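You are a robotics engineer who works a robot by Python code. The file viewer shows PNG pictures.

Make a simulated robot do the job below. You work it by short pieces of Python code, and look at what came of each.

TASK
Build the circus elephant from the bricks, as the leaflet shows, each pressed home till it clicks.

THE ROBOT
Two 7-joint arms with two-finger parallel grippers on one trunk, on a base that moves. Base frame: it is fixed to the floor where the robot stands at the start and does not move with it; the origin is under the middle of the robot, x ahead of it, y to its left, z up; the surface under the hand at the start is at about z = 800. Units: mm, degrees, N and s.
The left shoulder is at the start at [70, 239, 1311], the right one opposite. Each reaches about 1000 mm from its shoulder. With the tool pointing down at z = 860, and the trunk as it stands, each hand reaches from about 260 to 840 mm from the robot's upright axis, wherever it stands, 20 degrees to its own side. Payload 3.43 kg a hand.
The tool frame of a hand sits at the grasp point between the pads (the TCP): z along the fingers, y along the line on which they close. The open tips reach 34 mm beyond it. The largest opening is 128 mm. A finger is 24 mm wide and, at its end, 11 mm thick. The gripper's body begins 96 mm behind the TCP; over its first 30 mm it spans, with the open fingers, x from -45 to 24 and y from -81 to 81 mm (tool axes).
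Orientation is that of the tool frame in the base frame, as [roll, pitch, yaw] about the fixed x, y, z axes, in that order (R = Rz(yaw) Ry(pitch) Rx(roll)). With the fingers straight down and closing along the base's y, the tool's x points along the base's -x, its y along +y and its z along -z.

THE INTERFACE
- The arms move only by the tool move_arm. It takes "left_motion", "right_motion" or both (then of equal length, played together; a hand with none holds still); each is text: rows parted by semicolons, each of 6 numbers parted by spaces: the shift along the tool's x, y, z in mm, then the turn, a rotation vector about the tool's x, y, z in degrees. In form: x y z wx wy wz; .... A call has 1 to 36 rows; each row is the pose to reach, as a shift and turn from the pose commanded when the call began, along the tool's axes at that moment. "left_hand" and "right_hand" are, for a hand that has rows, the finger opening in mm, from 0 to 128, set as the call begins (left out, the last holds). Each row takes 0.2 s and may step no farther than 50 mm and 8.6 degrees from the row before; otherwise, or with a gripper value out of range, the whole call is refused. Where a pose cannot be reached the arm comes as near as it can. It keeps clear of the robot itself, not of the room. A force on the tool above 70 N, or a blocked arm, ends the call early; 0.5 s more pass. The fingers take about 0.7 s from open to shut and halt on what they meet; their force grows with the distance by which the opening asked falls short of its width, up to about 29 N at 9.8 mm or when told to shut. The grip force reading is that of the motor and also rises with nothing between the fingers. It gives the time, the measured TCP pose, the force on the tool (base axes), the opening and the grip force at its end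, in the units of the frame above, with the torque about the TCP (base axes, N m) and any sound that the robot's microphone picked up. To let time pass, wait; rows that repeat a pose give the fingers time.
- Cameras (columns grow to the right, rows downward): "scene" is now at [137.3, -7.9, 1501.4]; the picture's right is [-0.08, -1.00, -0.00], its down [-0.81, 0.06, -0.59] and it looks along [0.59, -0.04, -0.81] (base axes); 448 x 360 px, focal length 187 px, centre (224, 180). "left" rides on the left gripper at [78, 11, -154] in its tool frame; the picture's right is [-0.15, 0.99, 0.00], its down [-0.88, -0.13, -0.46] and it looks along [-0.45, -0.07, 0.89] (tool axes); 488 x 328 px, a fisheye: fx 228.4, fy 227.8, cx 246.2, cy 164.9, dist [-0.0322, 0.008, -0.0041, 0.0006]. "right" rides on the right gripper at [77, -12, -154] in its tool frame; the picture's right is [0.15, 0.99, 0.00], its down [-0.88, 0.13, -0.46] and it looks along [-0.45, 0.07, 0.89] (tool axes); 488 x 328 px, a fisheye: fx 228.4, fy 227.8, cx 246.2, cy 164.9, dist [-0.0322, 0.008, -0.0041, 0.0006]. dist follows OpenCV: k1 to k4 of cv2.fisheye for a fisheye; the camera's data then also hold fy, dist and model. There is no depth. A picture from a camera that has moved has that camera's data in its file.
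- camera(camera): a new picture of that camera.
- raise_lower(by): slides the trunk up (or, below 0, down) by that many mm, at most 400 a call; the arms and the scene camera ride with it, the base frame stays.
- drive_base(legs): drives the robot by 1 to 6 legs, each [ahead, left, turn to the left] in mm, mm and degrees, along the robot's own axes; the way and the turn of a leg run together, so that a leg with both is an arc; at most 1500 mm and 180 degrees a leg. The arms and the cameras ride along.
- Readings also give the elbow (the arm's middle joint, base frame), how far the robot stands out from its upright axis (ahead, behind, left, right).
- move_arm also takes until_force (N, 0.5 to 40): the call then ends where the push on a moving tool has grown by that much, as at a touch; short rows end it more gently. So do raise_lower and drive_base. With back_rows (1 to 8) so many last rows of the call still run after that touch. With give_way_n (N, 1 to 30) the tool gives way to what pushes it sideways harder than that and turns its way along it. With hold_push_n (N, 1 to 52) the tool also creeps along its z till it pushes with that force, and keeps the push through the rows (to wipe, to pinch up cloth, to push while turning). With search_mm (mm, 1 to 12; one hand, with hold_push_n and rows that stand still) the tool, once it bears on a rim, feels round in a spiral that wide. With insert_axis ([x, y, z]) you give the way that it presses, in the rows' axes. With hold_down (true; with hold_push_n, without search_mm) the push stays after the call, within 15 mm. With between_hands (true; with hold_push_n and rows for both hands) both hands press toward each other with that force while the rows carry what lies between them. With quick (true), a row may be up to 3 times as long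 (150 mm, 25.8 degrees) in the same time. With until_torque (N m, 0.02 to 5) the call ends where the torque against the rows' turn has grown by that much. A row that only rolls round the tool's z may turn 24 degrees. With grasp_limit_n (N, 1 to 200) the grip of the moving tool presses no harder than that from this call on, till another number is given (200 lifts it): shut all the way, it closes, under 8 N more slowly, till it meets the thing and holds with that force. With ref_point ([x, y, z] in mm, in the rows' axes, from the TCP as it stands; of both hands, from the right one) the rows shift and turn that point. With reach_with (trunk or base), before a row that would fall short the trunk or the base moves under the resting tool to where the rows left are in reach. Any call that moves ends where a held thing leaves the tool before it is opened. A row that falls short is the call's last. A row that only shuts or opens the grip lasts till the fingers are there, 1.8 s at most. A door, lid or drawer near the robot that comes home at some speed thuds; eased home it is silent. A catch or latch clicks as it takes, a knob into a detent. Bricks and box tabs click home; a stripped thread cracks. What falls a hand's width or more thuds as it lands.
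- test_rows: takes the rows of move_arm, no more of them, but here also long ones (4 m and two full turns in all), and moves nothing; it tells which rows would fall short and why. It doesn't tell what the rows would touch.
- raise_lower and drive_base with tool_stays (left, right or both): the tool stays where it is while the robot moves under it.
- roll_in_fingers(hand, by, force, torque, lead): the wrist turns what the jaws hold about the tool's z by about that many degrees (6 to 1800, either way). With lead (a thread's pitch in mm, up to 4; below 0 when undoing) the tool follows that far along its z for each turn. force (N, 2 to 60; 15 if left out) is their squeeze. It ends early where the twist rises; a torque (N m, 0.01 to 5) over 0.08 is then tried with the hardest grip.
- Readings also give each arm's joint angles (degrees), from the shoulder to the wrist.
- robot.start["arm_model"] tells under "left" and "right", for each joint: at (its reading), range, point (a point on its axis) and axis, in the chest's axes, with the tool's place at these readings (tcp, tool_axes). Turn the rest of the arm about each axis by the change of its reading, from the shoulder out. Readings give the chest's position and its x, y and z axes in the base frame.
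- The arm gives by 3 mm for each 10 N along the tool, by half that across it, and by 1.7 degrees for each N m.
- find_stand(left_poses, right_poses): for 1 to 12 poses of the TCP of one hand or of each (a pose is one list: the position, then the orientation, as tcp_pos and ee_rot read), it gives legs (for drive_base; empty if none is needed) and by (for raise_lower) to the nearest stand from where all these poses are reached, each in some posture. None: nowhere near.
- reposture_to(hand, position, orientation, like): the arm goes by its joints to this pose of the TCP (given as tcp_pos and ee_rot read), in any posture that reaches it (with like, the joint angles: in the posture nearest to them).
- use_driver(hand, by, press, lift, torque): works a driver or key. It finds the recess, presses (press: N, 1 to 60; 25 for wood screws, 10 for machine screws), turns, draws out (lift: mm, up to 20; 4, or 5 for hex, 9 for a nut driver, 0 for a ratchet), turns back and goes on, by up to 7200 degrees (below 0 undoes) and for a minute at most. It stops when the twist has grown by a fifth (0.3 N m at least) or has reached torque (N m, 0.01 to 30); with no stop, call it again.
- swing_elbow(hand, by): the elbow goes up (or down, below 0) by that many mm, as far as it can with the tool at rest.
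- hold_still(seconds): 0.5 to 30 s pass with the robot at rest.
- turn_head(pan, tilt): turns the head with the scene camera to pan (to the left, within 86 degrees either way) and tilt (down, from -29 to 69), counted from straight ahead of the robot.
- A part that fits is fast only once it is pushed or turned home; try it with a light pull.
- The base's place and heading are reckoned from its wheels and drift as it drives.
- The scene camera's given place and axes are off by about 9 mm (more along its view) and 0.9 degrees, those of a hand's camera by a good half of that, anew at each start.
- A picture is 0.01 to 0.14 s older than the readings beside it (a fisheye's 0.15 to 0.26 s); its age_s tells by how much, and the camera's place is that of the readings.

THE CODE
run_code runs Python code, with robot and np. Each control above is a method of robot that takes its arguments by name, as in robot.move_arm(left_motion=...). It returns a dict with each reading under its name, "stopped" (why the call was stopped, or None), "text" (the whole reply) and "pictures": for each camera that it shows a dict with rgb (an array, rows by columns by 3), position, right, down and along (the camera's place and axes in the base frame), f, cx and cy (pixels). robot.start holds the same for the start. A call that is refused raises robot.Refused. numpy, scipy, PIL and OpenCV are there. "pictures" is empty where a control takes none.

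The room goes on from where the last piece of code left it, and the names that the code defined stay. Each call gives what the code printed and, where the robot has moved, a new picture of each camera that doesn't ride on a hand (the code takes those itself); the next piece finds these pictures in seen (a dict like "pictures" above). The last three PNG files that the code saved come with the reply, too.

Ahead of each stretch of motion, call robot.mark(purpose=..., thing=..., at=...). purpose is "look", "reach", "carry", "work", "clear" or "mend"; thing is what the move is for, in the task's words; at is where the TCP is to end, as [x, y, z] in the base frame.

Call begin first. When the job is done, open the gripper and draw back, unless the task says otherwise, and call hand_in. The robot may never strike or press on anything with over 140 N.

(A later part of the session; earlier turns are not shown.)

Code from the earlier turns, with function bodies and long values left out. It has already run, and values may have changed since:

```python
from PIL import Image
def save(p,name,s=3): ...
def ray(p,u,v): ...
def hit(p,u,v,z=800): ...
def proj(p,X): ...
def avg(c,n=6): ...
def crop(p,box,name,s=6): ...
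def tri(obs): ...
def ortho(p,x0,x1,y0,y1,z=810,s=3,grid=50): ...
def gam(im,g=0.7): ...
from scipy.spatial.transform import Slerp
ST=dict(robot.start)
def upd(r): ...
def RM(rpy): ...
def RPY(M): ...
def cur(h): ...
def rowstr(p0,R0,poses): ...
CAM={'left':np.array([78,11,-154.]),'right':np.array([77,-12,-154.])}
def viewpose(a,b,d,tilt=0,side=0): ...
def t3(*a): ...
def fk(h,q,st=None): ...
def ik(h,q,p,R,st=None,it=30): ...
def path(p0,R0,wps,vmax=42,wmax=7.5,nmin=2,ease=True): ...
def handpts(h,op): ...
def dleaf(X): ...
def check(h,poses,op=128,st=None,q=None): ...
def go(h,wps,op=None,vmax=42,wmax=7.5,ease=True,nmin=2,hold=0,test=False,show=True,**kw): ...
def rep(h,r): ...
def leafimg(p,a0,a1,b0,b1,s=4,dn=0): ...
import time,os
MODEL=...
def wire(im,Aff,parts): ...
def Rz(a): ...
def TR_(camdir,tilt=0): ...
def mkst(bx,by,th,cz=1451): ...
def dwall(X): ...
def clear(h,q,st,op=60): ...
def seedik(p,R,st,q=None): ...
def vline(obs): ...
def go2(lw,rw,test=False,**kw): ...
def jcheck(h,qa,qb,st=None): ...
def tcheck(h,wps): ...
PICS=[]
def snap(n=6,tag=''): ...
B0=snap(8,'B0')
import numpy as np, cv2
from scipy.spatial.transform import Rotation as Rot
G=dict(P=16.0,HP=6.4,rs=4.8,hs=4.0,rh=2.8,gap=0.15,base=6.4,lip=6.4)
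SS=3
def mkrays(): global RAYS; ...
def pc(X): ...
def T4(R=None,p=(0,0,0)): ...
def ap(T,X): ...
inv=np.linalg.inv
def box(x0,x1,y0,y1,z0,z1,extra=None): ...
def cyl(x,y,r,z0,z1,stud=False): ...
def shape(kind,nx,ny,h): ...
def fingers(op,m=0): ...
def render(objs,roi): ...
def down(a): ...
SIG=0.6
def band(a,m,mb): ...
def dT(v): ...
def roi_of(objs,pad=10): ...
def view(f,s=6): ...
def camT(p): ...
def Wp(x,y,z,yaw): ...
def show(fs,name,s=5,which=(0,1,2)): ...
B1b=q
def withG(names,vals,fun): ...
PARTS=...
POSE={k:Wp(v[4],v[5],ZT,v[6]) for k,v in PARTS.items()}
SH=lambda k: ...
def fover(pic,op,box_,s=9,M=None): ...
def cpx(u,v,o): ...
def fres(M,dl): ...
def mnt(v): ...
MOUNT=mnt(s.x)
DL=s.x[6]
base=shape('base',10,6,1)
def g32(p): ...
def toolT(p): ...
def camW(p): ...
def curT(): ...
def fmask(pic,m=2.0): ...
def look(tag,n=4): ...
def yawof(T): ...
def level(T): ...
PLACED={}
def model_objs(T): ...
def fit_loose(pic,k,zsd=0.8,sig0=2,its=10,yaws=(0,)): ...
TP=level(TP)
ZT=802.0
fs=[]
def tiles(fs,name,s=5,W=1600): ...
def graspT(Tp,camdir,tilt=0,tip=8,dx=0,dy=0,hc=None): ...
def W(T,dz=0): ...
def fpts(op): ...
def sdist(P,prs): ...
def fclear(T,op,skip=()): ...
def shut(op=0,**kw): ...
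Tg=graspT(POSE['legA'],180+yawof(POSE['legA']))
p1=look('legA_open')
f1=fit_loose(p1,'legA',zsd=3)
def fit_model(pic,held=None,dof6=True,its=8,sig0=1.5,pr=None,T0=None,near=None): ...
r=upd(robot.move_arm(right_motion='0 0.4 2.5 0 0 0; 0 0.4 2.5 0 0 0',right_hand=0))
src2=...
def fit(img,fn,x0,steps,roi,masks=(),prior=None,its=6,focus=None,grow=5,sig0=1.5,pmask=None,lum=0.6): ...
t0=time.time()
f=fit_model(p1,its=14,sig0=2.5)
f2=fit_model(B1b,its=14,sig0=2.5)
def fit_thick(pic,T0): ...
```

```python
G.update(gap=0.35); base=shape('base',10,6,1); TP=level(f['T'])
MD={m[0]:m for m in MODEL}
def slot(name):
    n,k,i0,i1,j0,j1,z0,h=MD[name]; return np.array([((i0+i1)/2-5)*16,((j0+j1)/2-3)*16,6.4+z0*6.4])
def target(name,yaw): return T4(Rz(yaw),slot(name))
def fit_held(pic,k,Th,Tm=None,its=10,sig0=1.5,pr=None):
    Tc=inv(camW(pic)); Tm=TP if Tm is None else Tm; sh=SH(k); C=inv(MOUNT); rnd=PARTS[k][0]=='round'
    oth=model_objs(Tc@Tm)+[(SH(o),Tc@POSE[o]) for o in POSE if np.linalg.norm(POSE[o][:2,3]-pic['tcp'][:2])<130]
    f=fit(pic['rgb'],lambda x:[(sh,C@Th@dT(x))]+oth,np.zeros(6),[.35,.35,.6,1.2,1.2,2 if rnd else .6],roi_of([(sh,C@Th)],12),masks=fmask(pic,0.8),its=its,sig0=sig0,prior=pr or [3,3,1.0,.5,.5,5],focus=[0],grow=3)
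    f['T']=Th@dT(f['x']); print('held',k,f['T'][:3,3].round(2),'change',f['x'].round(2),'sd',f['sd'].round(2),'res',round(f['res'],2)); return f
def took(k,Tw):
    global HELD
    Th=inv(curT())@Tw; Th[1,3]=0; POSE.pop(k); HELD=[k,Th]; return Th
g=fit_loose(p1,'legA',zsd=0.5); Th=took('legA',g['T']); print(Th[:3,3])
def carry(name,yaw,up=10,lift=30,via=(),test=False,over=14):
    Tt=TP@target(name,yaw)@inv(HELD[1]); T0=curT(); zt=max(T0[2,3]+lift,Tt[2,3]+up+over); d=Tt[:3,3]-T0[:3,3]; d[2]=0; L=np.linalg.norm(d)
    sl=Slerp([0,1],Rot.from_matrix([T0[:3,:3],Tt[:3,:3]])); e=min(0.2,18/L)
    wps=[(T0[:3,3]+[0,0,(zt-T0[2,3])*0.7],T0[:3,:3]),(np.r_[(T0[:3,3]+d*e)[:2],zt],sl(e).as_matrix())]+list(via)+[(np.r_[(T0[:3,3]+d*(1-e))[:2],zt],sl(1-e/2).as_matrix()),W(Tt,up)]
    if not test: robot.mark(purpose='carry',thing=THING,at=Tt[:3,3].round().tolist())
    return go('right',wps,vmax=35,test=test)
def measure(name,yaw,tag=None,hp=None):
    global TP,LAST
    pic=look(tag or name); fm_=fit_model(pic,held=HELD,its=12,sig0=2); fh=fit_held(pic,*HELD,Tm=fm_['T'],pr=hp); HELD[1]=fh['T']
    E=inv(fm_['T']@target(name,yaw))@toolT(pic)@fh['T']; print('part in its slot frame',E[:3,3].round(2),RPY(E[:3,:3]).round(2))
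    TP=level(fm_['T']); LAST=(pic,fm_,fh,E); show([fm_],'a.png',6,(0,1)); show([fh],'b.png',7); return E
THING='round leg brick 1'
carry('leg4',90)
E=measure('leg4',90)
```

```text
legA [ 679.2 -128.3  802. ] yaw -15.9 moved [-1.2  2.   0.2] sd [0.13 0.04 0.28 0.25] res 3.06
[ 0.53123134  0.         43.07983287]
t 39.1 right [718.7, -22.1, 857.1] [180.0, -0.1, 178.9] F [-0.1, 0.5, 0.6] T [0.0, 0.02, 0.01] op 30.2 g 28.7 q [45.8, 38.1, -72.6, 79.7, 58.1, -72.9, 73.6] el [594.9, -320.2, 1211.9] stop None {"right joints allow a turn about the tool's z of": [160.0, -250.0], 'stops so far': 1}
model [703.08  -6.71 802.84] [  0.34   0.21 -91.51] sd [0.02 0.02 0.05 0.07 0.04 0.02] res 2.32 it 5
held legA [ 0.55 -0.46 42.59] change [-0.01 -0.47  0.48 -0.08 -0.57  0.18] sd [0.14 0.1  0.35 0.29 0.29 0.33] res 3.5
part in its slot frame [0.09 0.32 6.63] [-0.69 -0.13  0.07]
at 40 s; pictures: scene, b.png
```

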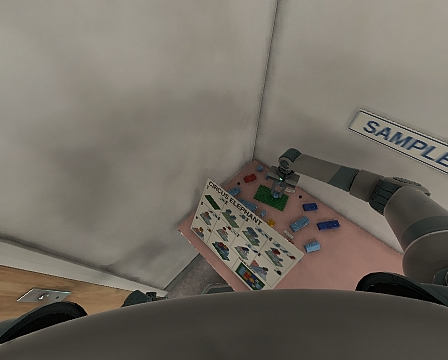

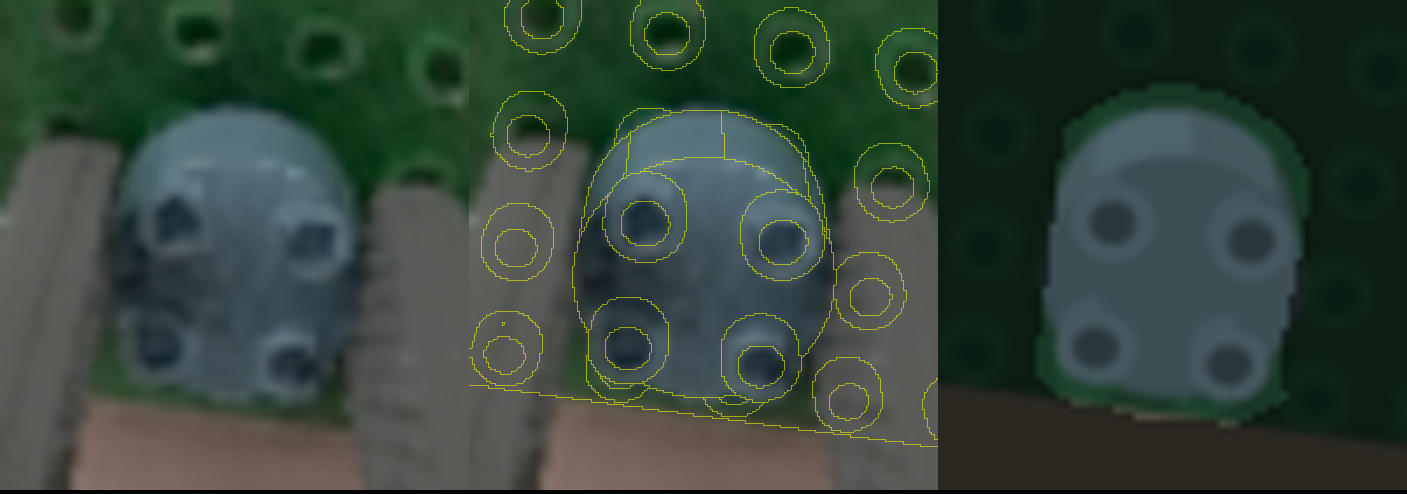

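```python
def rel(Tdes_list,**kw):
    T0=curT(); rows=rowstr(T0[:3,3],T0[:3,:3],[W(T) for T in Tdes_list])
    r=upd(robot.move_arm(right_motion=rows,**kw)); rep('right',r); return r
def seatT(name,yaw):
    pic,fm_,fh,E=LAST; Ts=fm_['T']@target(name,yaw); Tp=toolT(pic)@HELD[1]
    # keep the part's measured lean out of it: only shift and turn about the vertical
    dyaw=(yawof(Ts)-yawof(Tp)+180)%360-180; Tn=T4(Rz(dyaw)@Tp[:3,:3],Ts[:3,3]); return Tn@inv(HELD[1])
def up_(T,dz): return T4(None,[0,0,dz])@T
Ts=seatT('leg4',90); print(Ts[:3,3],curT()[:3,3])
robot.mark(purpose='work',thing=THING,at=Ts[:3,3].round().tolist())
r=rel([up_(Ts,5.5),up_(Ts,4),up_(Ts,2.5),up_(Ts,1),up_(Ts,-0.5),up_(Ts,-2)],until_force=5)
print('above seat',curT()[2,3]-Ts[2,3]); print(r['text'])
```

```text
[719.24026035 -22.69766488 851.86594744] [719.3 -22.4 858.5]
t 41.3 right [718.8, -23.0, 854.7] [-179.9, -0.1, 178.9] F [0.2, 1.0, 0.2] T [0.01, 0.0, 0.02] op 30.2 g 29.4 q [45.6, 37.9, -72.5, 79.1, 58.0, -72.6, 73.3] el [591.6, -318.3, 1207.4] stop stopped in row 6 (right hand): the force on the tool changed by as much as was asked; the commanded pose now lies on the row's line, as far along as the tool got {"right joints allow a turn about the tool's z of": [160.0, -250.0], 'stops so far': 1, 'stopped in row 6 (right hand)': "the force on the tool changed by as much as was asked; the commanded pose now lies on the row's line, as far along as the tool got"}
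above seat 2.8340525643133105
time_s: 41.3
left_tcp_pos: [43.7, 252.1, 680.4]
left_ee_rot: [-179.8, -0.1, -148.7]
left_wrist_force: [-0.2, 0.2, 0.4]
left_wrist_torque: [-0.01, -0.01, 0.01]
left_opening: 128.0
left_grip_force: 0.1
left_joint angles: [-28.9, 28.5, -24.3, 100.4, 12.0, -62.3, 29.6]
left_elbow: [-239.7, 236.8, 1098.8]
right_tcp_pos: [718.8, -23.0, 854.7]
right_ee_rot: [-179.9, -0.1, 178.9]
right_wrist_force: [0.2, 1.0, 0.2]
right_wrist_torque: [0.01, 0.0, 0.02]
right_opening: 30.2
right_grip_force: 29.4
right_joint angles: [45.6, 37.9, -72.5, 79.1, 58.0, -72.6, 73.3]
right_elbow: [591.6, -318.3, 1207.4]
right joints allow a turn about the tool's z of: [160.0, -250.0]
trunk travel left (down, up): [-932.0, 8.0]
robot x, y, heading: [60.8, -82.0, 31.7]
stands out: [647.0, 299.0, 515.0, 561.0]
chest position: [64.5, -80.4, 1450.5]
chest axes: [[0.8523, 0.5231, -0.0021], [-0.5231, 0.8523, 0.0002], [0.0019, 0.001, 1.0]]
head pan, tilt: [-4.4, 53.7]
stops so far: 1
stopped in row 6 (right hand): the force on the tool changed by as much as was asked; the commanded pose now lies on the row's line, as far along as the tool got
at 41 s; pictures: scene
```

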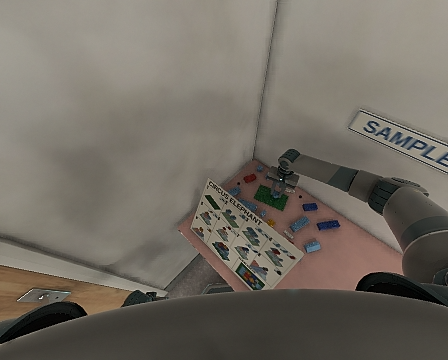

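```python
STILL=lambda n:'; '.join(['0 0 0 0 0 0']*n)
r=upd(robot.move_arm(right_motion=STILL(5),hold_push_n=22)); rep('right',r); print('above seat',curT()[2,3]-Ts[2,3])
```

```text
t 42.7 right [718.4, -22.7, 850.7] [-179.9, -0.1, 178.9] F [-2.9, -2.4, 20.9] T [-0.22, 0.12, 0.0] op 30.1 g 29.4 q [45.4, 37.3, -72.4, 77.6, 58.0, -72.2, 72.5] el [596.2, -314.4, 1205.9] stop None {'left_mean force': [-0.16, -0.21, -0.13], 'right_mean force': [-2.32, -2.59, 14.11], "right joints allow a turn about the tool's z of": [160.0, -250.0], 'heard': 'click', 'stops so far': 1}
above seat -1.1659474356866895
at 43 s; pictures: scene
```

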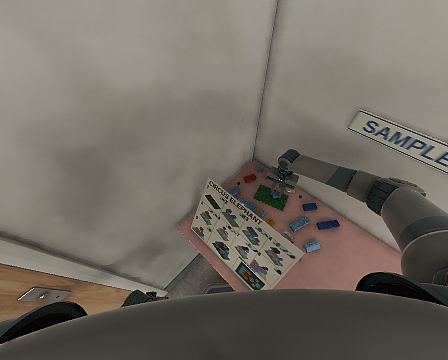

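```python
E=measure('leg4',90,'leg4_in'); print(ST['right_tcp_pos'],ST['right_wrist_force'],ST['right_mean force'])
```

```text
model [702.2   -6.57 801.6 ] [  0.26   0.23 -91.52] sd [0.01 0.02 0.04 0.06 0.04 0.02] res 2.26 it 4
held legA [ 0.74 -0.31 41.39] change [-0.18  0.14  1.21  0.47 -0.52 -0.29] sd [0.09 0.08 0.26 0.24 0.28 0.3 ] res 3.86
part in its slot frame [-0.15 -0.05  1.21] [-0.33 -0.73 -0.2 ]
[718.4, -22.7, 850.6] [-3.3, -5.2, 21.2] [-3.59, -4.69, 22.49]
at 43 s; pictures: scene, b.png
```

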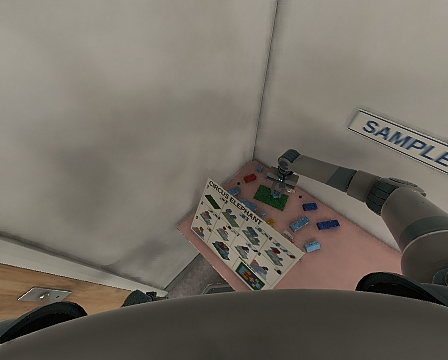

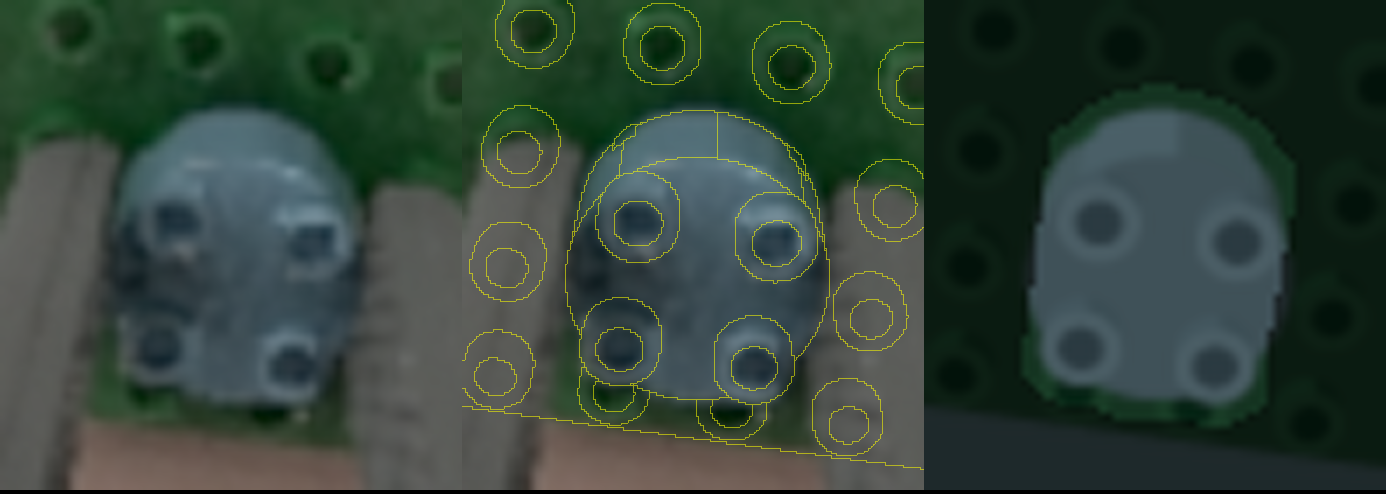

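```python
def release(name,yaw,op,rise=28,F=None,nxt=None):
    global HELD
    F=np.array(ST['right_wrist_force']) if F is None else F; T0=curT(); R=T0[:3,:3]
    robot.mark(purpose='clear',thing=THING,at=(T0[:3,3]+[0,0,rise]).round().tolist())
    ft=R.T@F; d=ft*np.array([0.15,0.15,0.3])*0.92
    if np.linalg.norm(d)>0.8:
        r=upd(robot.move_arm(right_motion='%.2f %.2f %.2f 0 0 0'%tuple(d))); rep('right',r)
    PLACED[HELD[0]]=target(name,yaw); HELD=None
    T0=curT(); r=rel([T0,up_(T0,rise*0.3),up_(T0,rise)],right_hand=op); return r
release('leg4',90,44)
p2=look('after_leg4'); f=fit_model(p2,its=10); TP=level(f['T']); save(p2,'a.png')
def hitW(p,u,v,z):
    T=camW(p); d=T[:3,:3]@RAYS[int(round(v*3+1)),int(round(u*3+1))].astype(float); return T[:3,3]+d*(z-T[2,3])/d[2]
def orthoW(p,*a,**k):
    T=camW(p); q=dict(p); q.update(position=T[:3,3],right=T[:3,0],down=T[:3,1],along=T[:3,2]); return gam(ortho(q,*a,**k),0.6)
Image.fromarray(np.vstack([orthoW(B0,600,940,-200,320,z=802,s=2),orthoW(p1,600,940,-200,320,z=802,s=2)])).save('b.png')
```

```text
t 43.8 right [718.4, -22.6, 850.6] [-179.9, -0.1, 178.9] F [-2.1, -0.2, 10.4] T [-0.06, -0.01, -0.08] op 30.0 g 29.0 q [45.3, 37.6, -72.3, 78.3, 57.8, -72.4, 73.0] el [594.8, -316.1, 1206.6] stop None {"right joints allow a turn about the tool's z of": [160.0, -250.0], 'stops so far': 1}
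t 45.7 right [718.1, -22.2, 875.1] [-179.9, -0.1, 178.9] F [-0.1, -0.8, -1.0] T [0.0, 0.0, 0.0] op 44.1 g 0.0 q [46.3, 39.1, -71.6, 82.1, 58.4, -75.1, 74.3] el [595.5, -322.7, 1214.5] stop None {"right joints allow a turn about the tool's z of": [160.0, -250.0], 'stops so far': 1}
model [702.09  -6.55 801.85] [  0.73   0.18 -91.52] sd [0.02 0.02 0.05 0.07 0.04 0.02] res 2.65 it 4
at 46 s; pictures: scene, a.png, b.png
```

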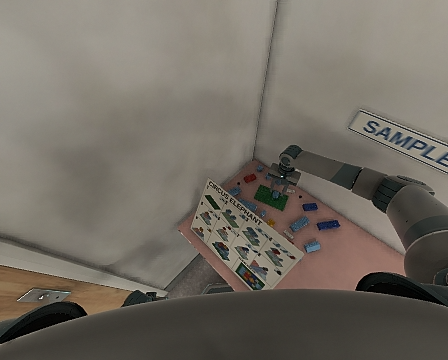

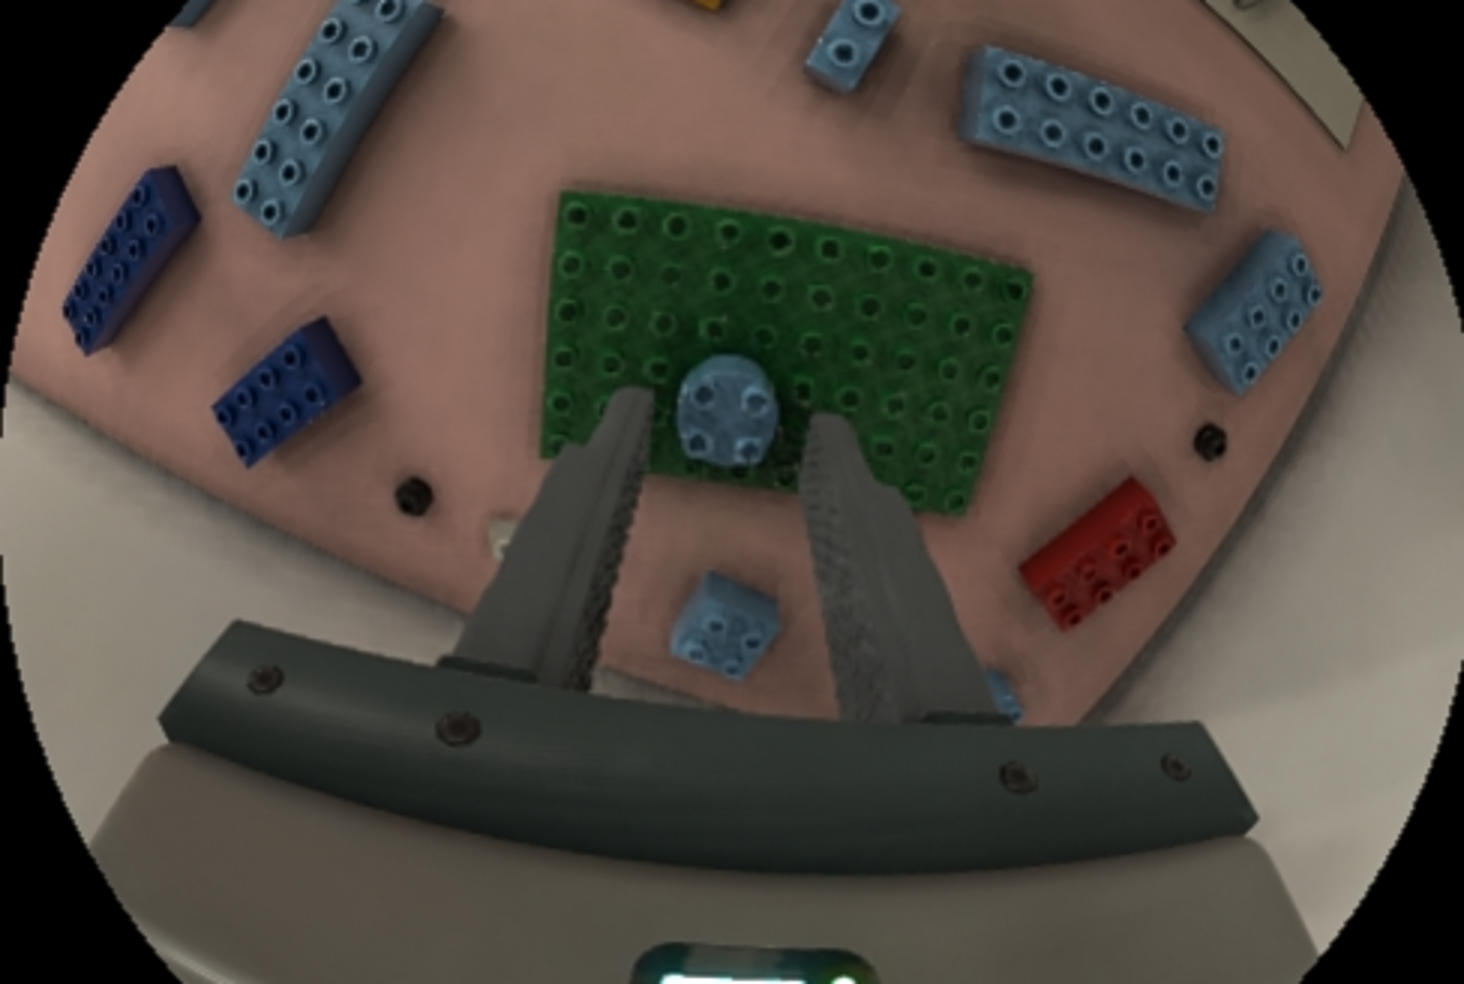

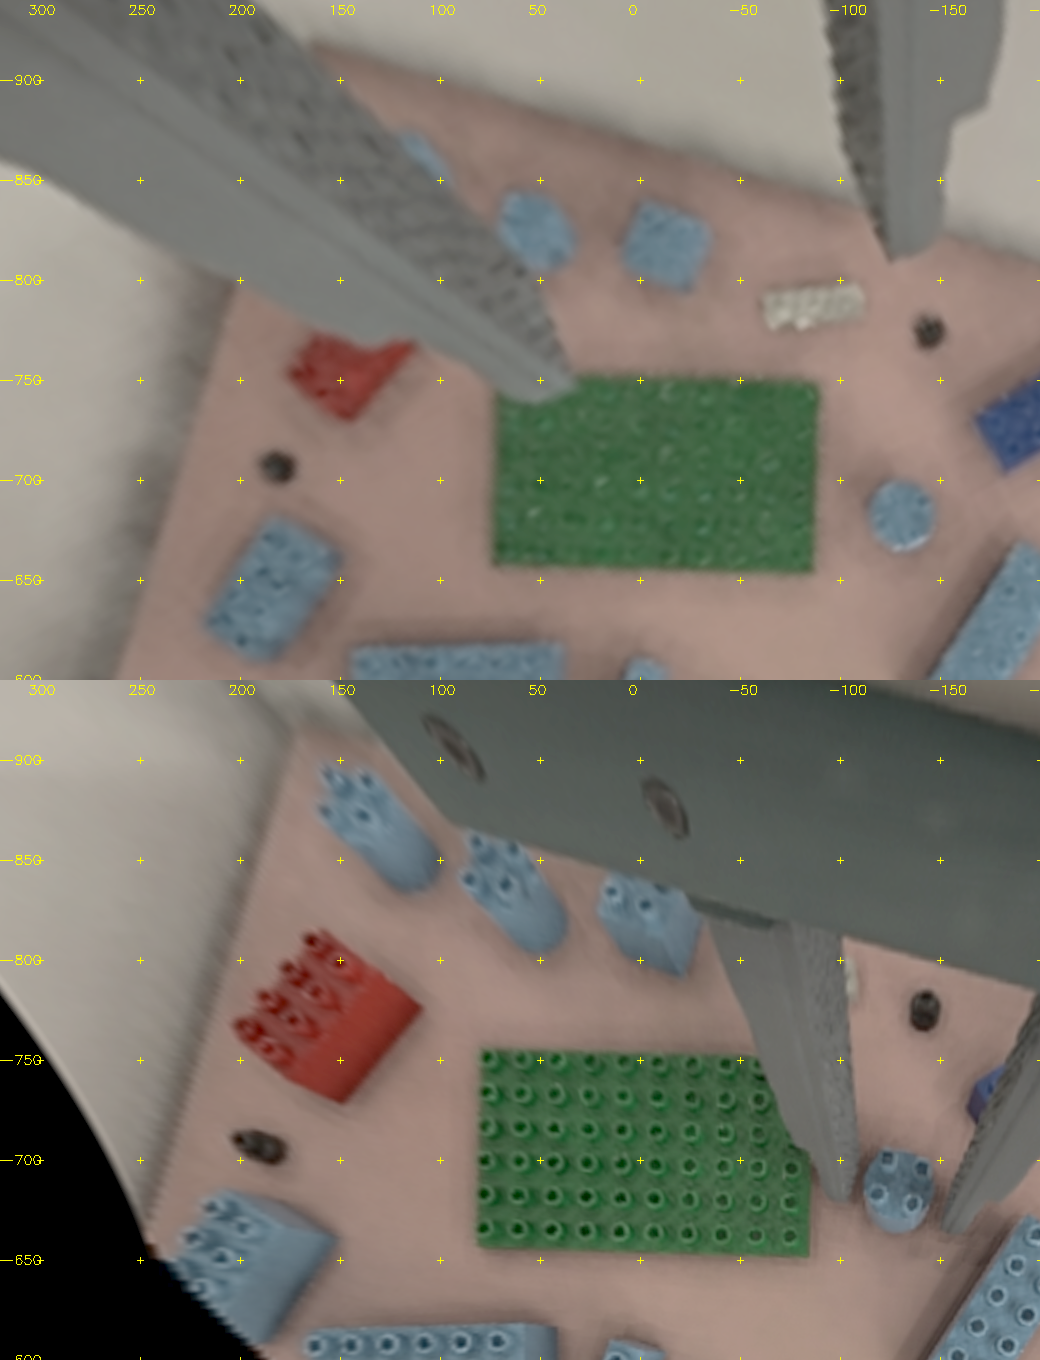

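```python
EX=np.array([0.959,-0.284,0]); EY=np.array([0.284,0.959,0]); WX=843; WY=432
def handpts(h,op):
    pts=[]
    for sy in (-1,1):
        for x in (-12,12): pts+= [[x,sy*op/2,34],[x,sy*(op/2+13),34],[x,sy*(op/2+28),-30]]
        for x in (-45,24): pts+=[[x,sy*81,-96],[x,sy*81,-126]]
        for x in (-48,30): pts+=[[x,sy*85,-140],[x,sy*70,-170]]
    c=CAM[h]
    for dx in (-10,25):
        for dy in (-28,28):
            for dz in (-35,10): pts.append([c[0]+dx,c[1]+dy,c[2]+dz])
    return np.array(pts,float)
def check(h,poses,op=128,st=None,q=None):
    q=np.array((st or ST)[h+'_joint angles']) if q is None else q; out=[]
    for p,R in poses:
        q,e=ik(h,q,p,R,st); out.append(np.r_[clear(h,q,st or ST,op),dwall(fk(h,q,st)[2][3])-75,-e])
    m=np.array(out).min(0).round(); return dict(leaf=m[:4].tolist(),wall=m[4:8].tolist(),short=-m[8],q=q.round().tolist(),el=fk(h,q,st)[2][3].round().tolist())
fs=[]
for k,xy in (('legB',(818,53)),('legC',(848,117)),('b22',(810,-11))):
    POSE[k]=Wp(*xy,ZT,-8 if k!='b22' else -22)
for k,pic in (('legB',p1),('legC',p1),('b22',p2),('red4',p2),('e2',p2),('head',p2),('bodyL',p2),('spare',p2),('e1',p2),('bodyR',p2)):
    g=fit_loose(pic,k,zsd=.5,sig0=2); POSE[k]=g['T']; fs.append(g)
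tiles(fs,'a.png',5)
def graspT(Tp,camdir,tilt=0,tip=8,dx=0,dy=0,x0=0):
    """tip: height of the fingers' lowest corner over the part's underside; x0: where along the tip's edge the part's axis passes"""
    R=TR_(camdir,tilt); c=Tp[:3,3]+Rz(camdir)@[dx,0,0]+R[:,1]*dy; s=np.sin(np.radians(tilt))
    e=c+[0,0,tip+12*abs(s)-x0*s]-R[:,0]*x0
    return T4(R,e-34*R[:,2])
for cd,ti in [(200,20),(200,24),(205,22),(195,24)]:
    Tg=graspT(POSE['legC'],cd,ti,tip=6.5,x0=5); print(cd,ti,Tg[:3,3].round(),fclear(Tg,44),check('right',path(*cur('right'),[W(Tg,40),W(Tg)]),44))
```

```text
legB [818.8  51.4 802. ] yaw -1.5 moved [ 0.8 -1.6  0. ] sd [0.34 0.37 0.36 4.09] res 1.84
legC [848.2 114.3 802.1] yaw -10.5 moved [ 0.2 -2.7  0.1] sd [ 0.49  0.7   0.43 10.79] res 1.35
b22 [810.1 -13.2 802.5] yaw -22.4 moved [ 0.1 -2.2  0.5] sd [0.22 0.13 0.32 0.31] res 2.22
red4 [761.4 138.  801. ] yaw -39.4 moved [-0.1  2.4 -0.3] sd [0.04 0.15 0.17 0.12] res 2.54
e2 [704.7 180.8 801.8] yaw 26.0 moved [-0.5  2.   0.2] sd [0.15 0.26 0.32 4.6 ] res 1.79
head [643.7 177.1 802.9] yaw -33.6 moved [-0.2  3.2  0.3] sd [0.09 0.12 0.15 0.11] res 2.87
bodyL [600.5  87.6 801.3] yaw -88.5 moved [-0.5  3.8 -1.7] sd [0.07 0.03 0.11 0.04] res 3.33
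spare [ 729.5 -197.7  801.8] yaw -57.9 moved [-0.6  3.1  2.5] sd [0.17 0.04 0.19 0.1 ] res 3.15
e1 [ 771.7 -142.4  801.8] yaw 3.5 moved [-0.1  1.5 -0.2] sd [0.25 0.21 0.41 3.12] res 1.7
bodyR [ 618.6 -173.6  802. ] yaw -32.8 moved [-0.5  2.   0.3] sd [0.03 0.07 0.11 0.04] res 3.48
200 20 [842. 112. 845.] {'legC': 8.0, 'legB': 20.9, 'red4': 31.3, 'b22': 72.5} {'leaf': [162.0, 209.0, 161.0, 146.0], 'wall': [12.0, 51.0, 69.0, 110.0], 'short': np.float64(0.0), 'q': [53.0, 18.0, -76.0, 45.0, 48.0, -53.0, 48.0], 'el': [587.0, -164.0, 1211.0]}
200 24 [839. 111. 845.] {'legC': 7.9, 'legB': 19.0, 'red4': 29.9, 'b22': 70.5} {'leaf': [161.0, 204.0, 160.0, 146.0], 'wall': [19.0, 59.0, 78.0, 110.0], 'short': np.float64(0.0), 'q': [52.0, 20.0, -77.0, 51.0, 42.0, -51.0, 54.0], 'el': [587.0, -180.0, 1205.0]}
205 22 [841. 111. 845.] {'legC': 7.7, 'legB': 22.7, 'red4': 27.8, 'b22': 72.9} {'leaf': [162.0, 208.0, 164.0, 149.0], 'wall': [10.0, 53.0, 71.0, 109.0], 'short': np.float64(0.0), 'q': [53.0, 20.0, -77.0, 49.0, 47.0, -50.0, 45.0], 'el': [589.0, -179.0, 1208.0]}
195 24 [839. 112. 845.] {'legC': 8.0, 'legB': 16.9, 'red4': 32.1, 'b22': 69.5} {'leaf': [161.0, 199.0, 156.0, 143.0], 'wall': [16.0, 61.0, 77.0, 110.0], 'short': np.float64(0.0), 'q': [52.0, 19.0, -77.0, 50.0, 40.0, -53.0, 60.0], 'el': [585.0, -172.0, 1205.0]}
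at 46 s; pictures: a.png
```

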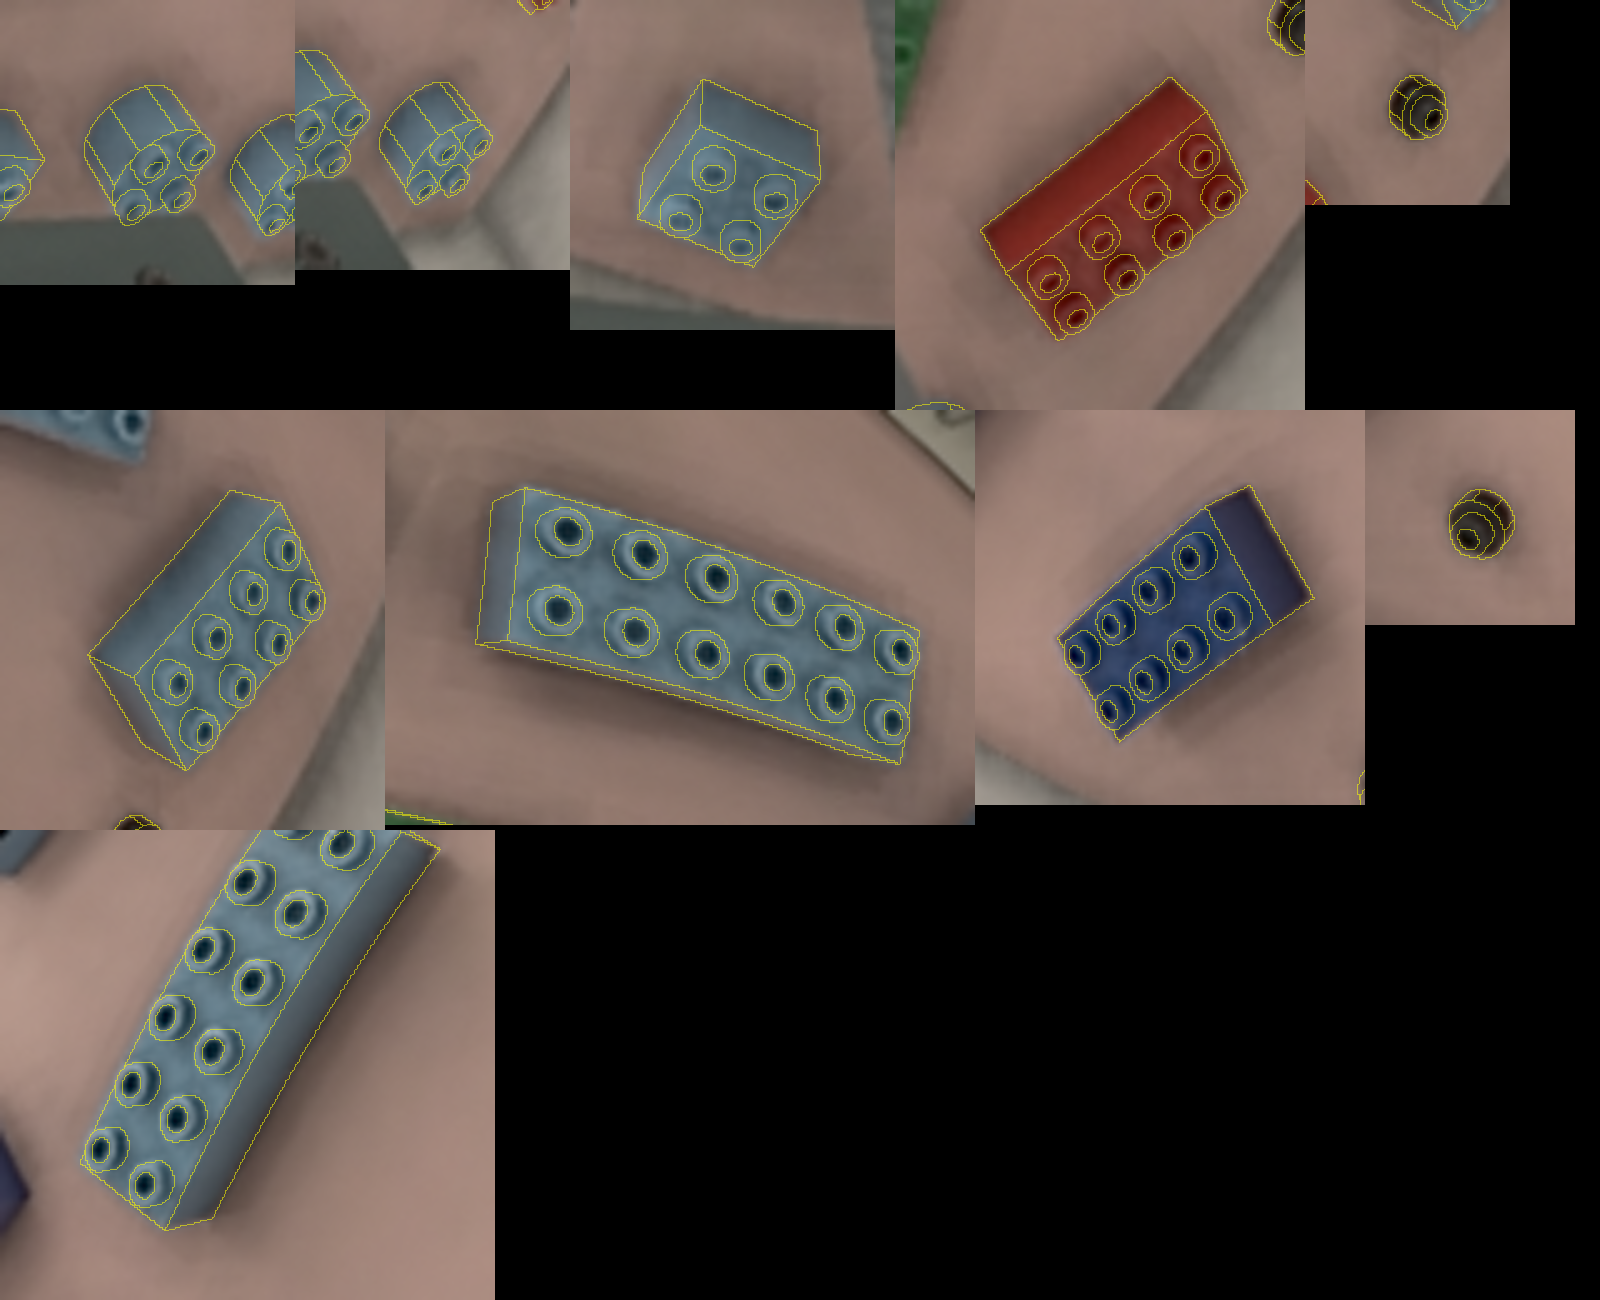

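```python
def backT(T,d): return T@T4(None,[0,0,-d])
def approach(k,gf,op,back=24,via=(),zsafe=None,test=False,yaws=(0,)):
    Tg=gf(POSE[k]); Th=backT(Tg,back); T0=curT(); wps=list(via)
    if not via:
        d=Th[:3,3]-T0[:3,3]; L=np.linalg.norm(d[:2]); zs=max(T0[2,3],Th[2,3]+14) if zsafe is None else zsafe
        sl=Slerp([0,1],Rot.from_matrix([T0[:3,:3],Th[:3,:3]])); e=min(.25,22/L)
        wps=[(np.r_[(T0[:3,3]+d*0.45)[:2],zs+4],sl(0.55).as_matrix()),(np.r_[(T0[:3,3]+d*(1-e))[:2],Th[2,3]+12],sl(1).as_matrix())]
    wps.append(W(Th)); ps=path(*cur('right'),wps,vmax=38)
    mc=min((min(fclear(T4(R,p),op).items(),key=lambda a:a[1]) for p,R in ps),key=lambda a:a[1]); ck=check('right',ps+[W(Tg)],op)
    print('grasp',Tg[:3,3].round(1),fclear(Tg,op),'on the way',mc,ck)
    tx=robot.test_rows(right_motion=rowstr(*cur('right'),ps+[W(Tg)]))['text']
    if test or not tx.startswith('every') or mc[1]<3 or min(ck['leaf'])<12 or min(ck['wall'])<8: print('NOT MOVED',tx); return None
    robot.mark(purpose='reach',thing=THING,at=Tg[:3,3].round().tolist())
    r=go('right',wps,op=op,vmax=38)
    pic=look('hover_'+k); g=fit_loose(pic,k,zsd=0.7,yaws=yaws); POSE[k]=g['T']; show([g],'c.png',6); return g
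THING='round leg brick 2'
gf=lambda T:graspT(T,199,24,tip=7,x0=5)
g=approach('legC',gf,44,yaws=(0,-20,20)); save(PICS[-1],'a.png')
```

```text
grasp [839.4 111.3 845.1] {'legC': 8.0, 'legB': 18.9, 'red4': 30.6, 'b22': 70.4} on the way ('legC', 12.5) {'leaf': [153.0, 187.0, 159.0, 145.0], 'wall': [20.0, 64.0, 88.0, 108.0], 'short': np.float64(0.0), 'q': [52.0, 20.0, -77.0, 51.0, 41.0, -52.0, 55.0], 'el': [586.0, -179.0, 1205.0]}
t 48.0 right [828.0, 105.5, 868.6] [179.8, 24.1, -160.9] F [-0.2, -0.4, -0.3] T [0.01, 0.02, 0.02] op 44.1 g 0.1 q [51.9, 24.9, -76.4, 62.1, 38.7, -57.0, 60.1] el [597.3, -212.2, 1213.1] stop None {"right joints allow a turn about the tool's z of": [170.0, -260.0], 'stops so far': 1}
legC [847.8 111.5 801.4] yaw -7.4 moved [-0.3 -2.9 -0.8] sd [0.13 0.09 0.17 0.24] res 2.77
at 48 s; pictures: scene, c.png, a.png
```

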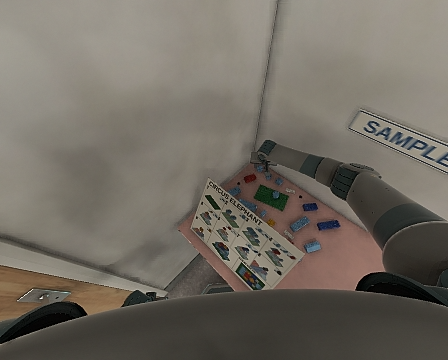

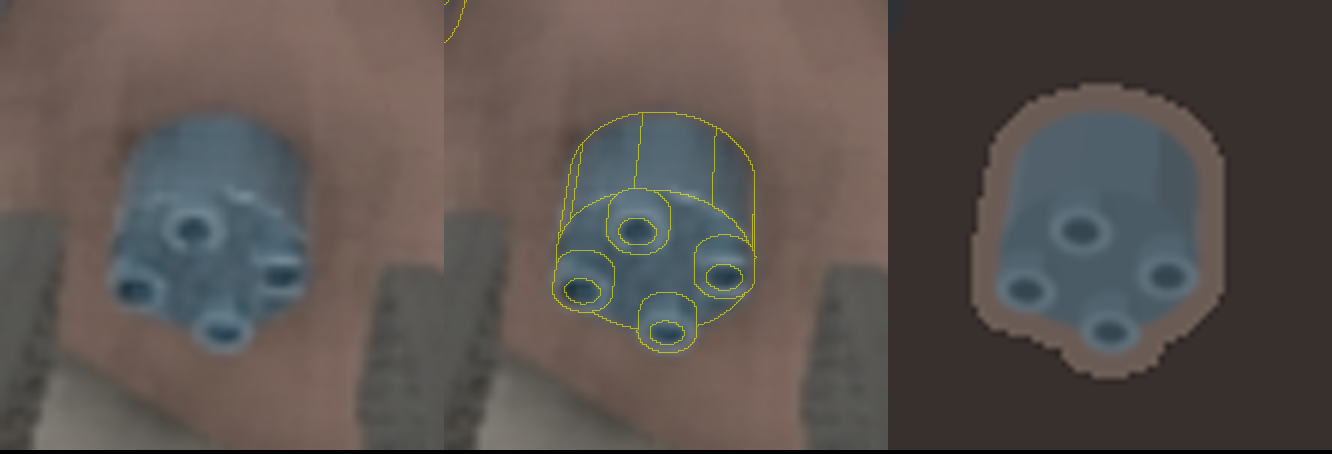

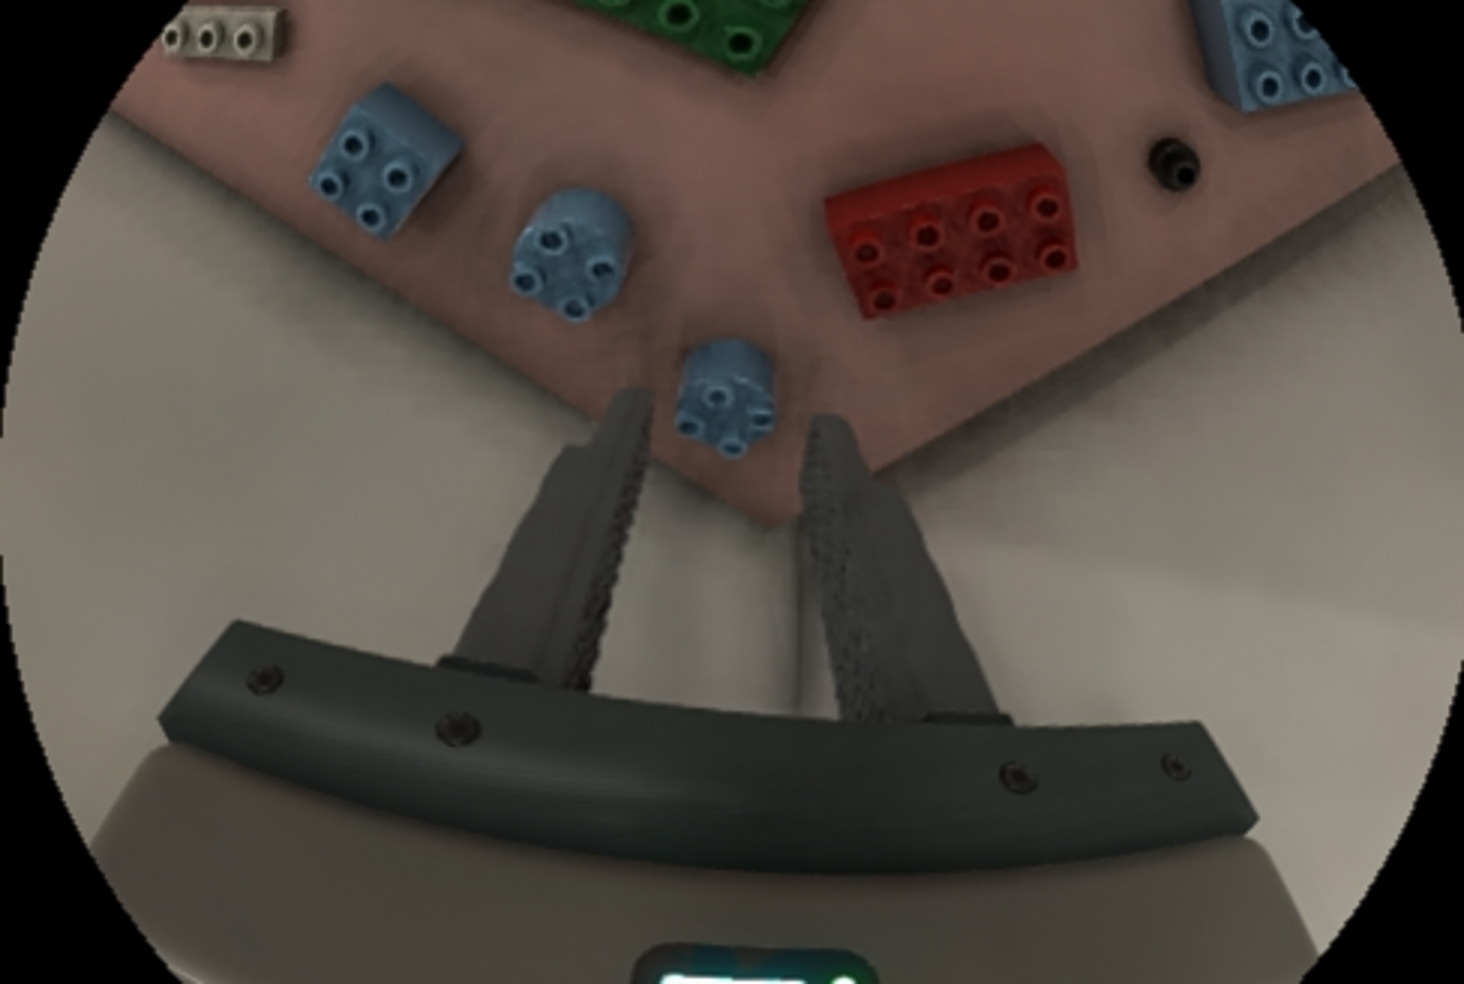

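```python
def vlineW(obs):
    A=[];b=[]
    for p,u,v in obs:
        T=camW(p); d=T[:3,:3]@RAYS[v,u].astype(float); n=np.array([-d[1],d[0]]); n/=np.linalg.norm(n); A.append(n); b.append(n@T[:2,3])
    return np.linalg.lstsq(np.array(A),np.array(b),rcond=None)[0]
pic=PICS[-1]; c=vlineW([(pic,800,600),(pic,799,690),(p1,1320,818),(p1,1362,885)]); print('wall corner',c,c@EX[:2],c@EY[:2]); c=hitW(pic,775/3,527/3,802); print('table corner',c,c@EX,c@EY)
for k in ('legB','b22','w1','e2'):
    POSE[k]=fit_loose(pic,k,zsd=.5)['T']
def grab(k,gf,op=0,**kw):
    Tg=gf(POSE[k]); T0=curT(); d=np.linalg.norm(Tg[:3,3]-T0[:3,3])
    r=rel([backT(Tg,d*0.55),backT(Tg,d*0.15),Tg,Tg])
    if r['stopped'] or np.linalg.norm(r['right_wrist_force'])>4: print('touch on the way down'); return False
    r=shut(op,**kw); Th=inv(curT())@POSE[k]
    if abs(Th[1,3])>3: print('off centre',Th[:3,3])
    took(k,POSE[k]); print('in hand',HELD[1][:3,3].round(2)); return True
def best_yaw(name,opts,camdir):
    """slot yaw among opts that brings the camera side nearest to camdir"""
    def az(y): T=TP@target(name,y)@inv(HELD[1]); return np.degrees(np.arctan2(T[1,0],T[0,0]))
    y=min(opts,key=lambda y:abs((az(y)-camdir+180)%360-180)); print('slot yaw',y,'camdir',round(az(y)%360,1),'fingers',fclear(TP@target(name,y)@inv(HELD[1]),ST['right_opening']+12)); return y
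def measure(name,yaw,tag=None,hp=None):
    global TP,LAST
    pic=look(tag or name); fm_=fit_model(pic,held=HELD,its=12,sig0=2); fh=fit_held(pic,*HELD,Tm=fm_['T'],pr=hp); HELD[1]=fh['T']
    E=inv(fm_['T']@target(name,yaw))@toolT(pic)@fh['T']; print('part in its slot frame',E[:3,3].round(2),RPY(E[:3,:3]).round(2))
    TP=level(fm_['T']); LAST=(pic,fm_,fh,E); show([fm_],'model.png',4,(0,1)); show([fh],'held.png',min(6,int(1600/3/(fh['roi'][2]-fh['roi'][0])))); return E
if grab('legC',gf):
    YW=best_yaw('leg2',(0,90,180,270),200)
    carry('leg2',YW); E=measure('leg2',YW)
```

```text
wall corner [925.52678969 185.28218165] 834.9600517239509 440.53522047191586
table corner [915.83328431 167.38571719 802.        ] 830.7465759691404 420.619555529715
legB [817.5  48.6 802.1] yaw -10.7 moved [-1.3 -2.8  0.1] sd [0.15 0.03 0.22 0.18] res 3.16
b22 [809.9 -14.2 801.9] yaw -21.5 moved [-0.2 -1.  -0.6] sd [0.12 0.03 0.16 0.11] res 2.89
w1 [783.9 -84.9 802.5] yaw -84.1 moved [-0.4  2.4  0.4] sd [0.17 0.11 0.22 0.27] res 3.8
e2 [704.5 179.5 802.5] yaw 6.0 moved [-0.2 -1.3  0.7] sd [0.12 0.24 0.35 3.58] res 1.83
t 49.5 right [839.3, 109.3, 845.1] [179.8, 24.1, -160.9] F [-0.2, 0.4, 0.1] T [0.04, 0.0, -0.01] op 44.1 g 0.0 q [51.4, 21.4, -76.0, 53.2, 40.0, -52.5, 56.1] el [590.8, -186.6, 1197.8] stop None {"right joints allow a turn about the tool's z of": [170.0, -250.0], 'stops so far': 1}
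t 50.0 right [839.1, 109.6, 844.8] [180.0, 24.0, -160.9] F [-0.5, 0.4, -0.4] T [-0.03, 0.01, 0.0] op 30.5 g 29.0 q [51.4, 21.3, -76.0, 53.0, 40.0, -52.5, 56.1] el [587.7, -188.3, 1201.1] stop None {'left_mean force': [0.07, 0.31, -0.12], 'right_mean force': [0.19, -0.5, 0.06], "right joints allow a turn about the tool's z of": [170.0, -250.0], 'stops so far': 1}
in hand [ 9.57  0.   43.25]
slot yaw 90 camdir 205.0 fingers {'plate': 2.9, 'm_legA': 11.4, 'b22': 53.5, 'red4': 57.2}
t 52.0 right [714.0, 38.6, 861.3] [-179.8, 24.0, -155.3] F [-0.3, 0.3, -0.1] T [0.0, 0.01, 0.02] op 30.5 g 28.7 q [44.0, 37.3, -79.7, 90.8, 28.7, -63.4, 71.9] el [585.7, -313.9, 1196.7] stop None {"right joints allow a turn about the tool's z of": [170.0, -290.0], 'stops so far': 1}
model [701.96  -7.46 801.64] [ 1.500e-01 -4.000e-02 -9.173e+01] sd [0.01 0.02 0.03 0.04 0.03 0.02] res 2.75 it 4
held legC [ 9.45 -0.05 42.68] change [-0.08 -0.1   0.57  0.35 -0.65 -0.1 ] sd [0.12 0.08 0.15 0.21 0.22 0.3 ] res 3.78
part in its slot frame [ 2.7   1.9  10.31] [ 0.22 -0.59 -0.26]
at 52 s; pictures: scene, model.png, held.png
```

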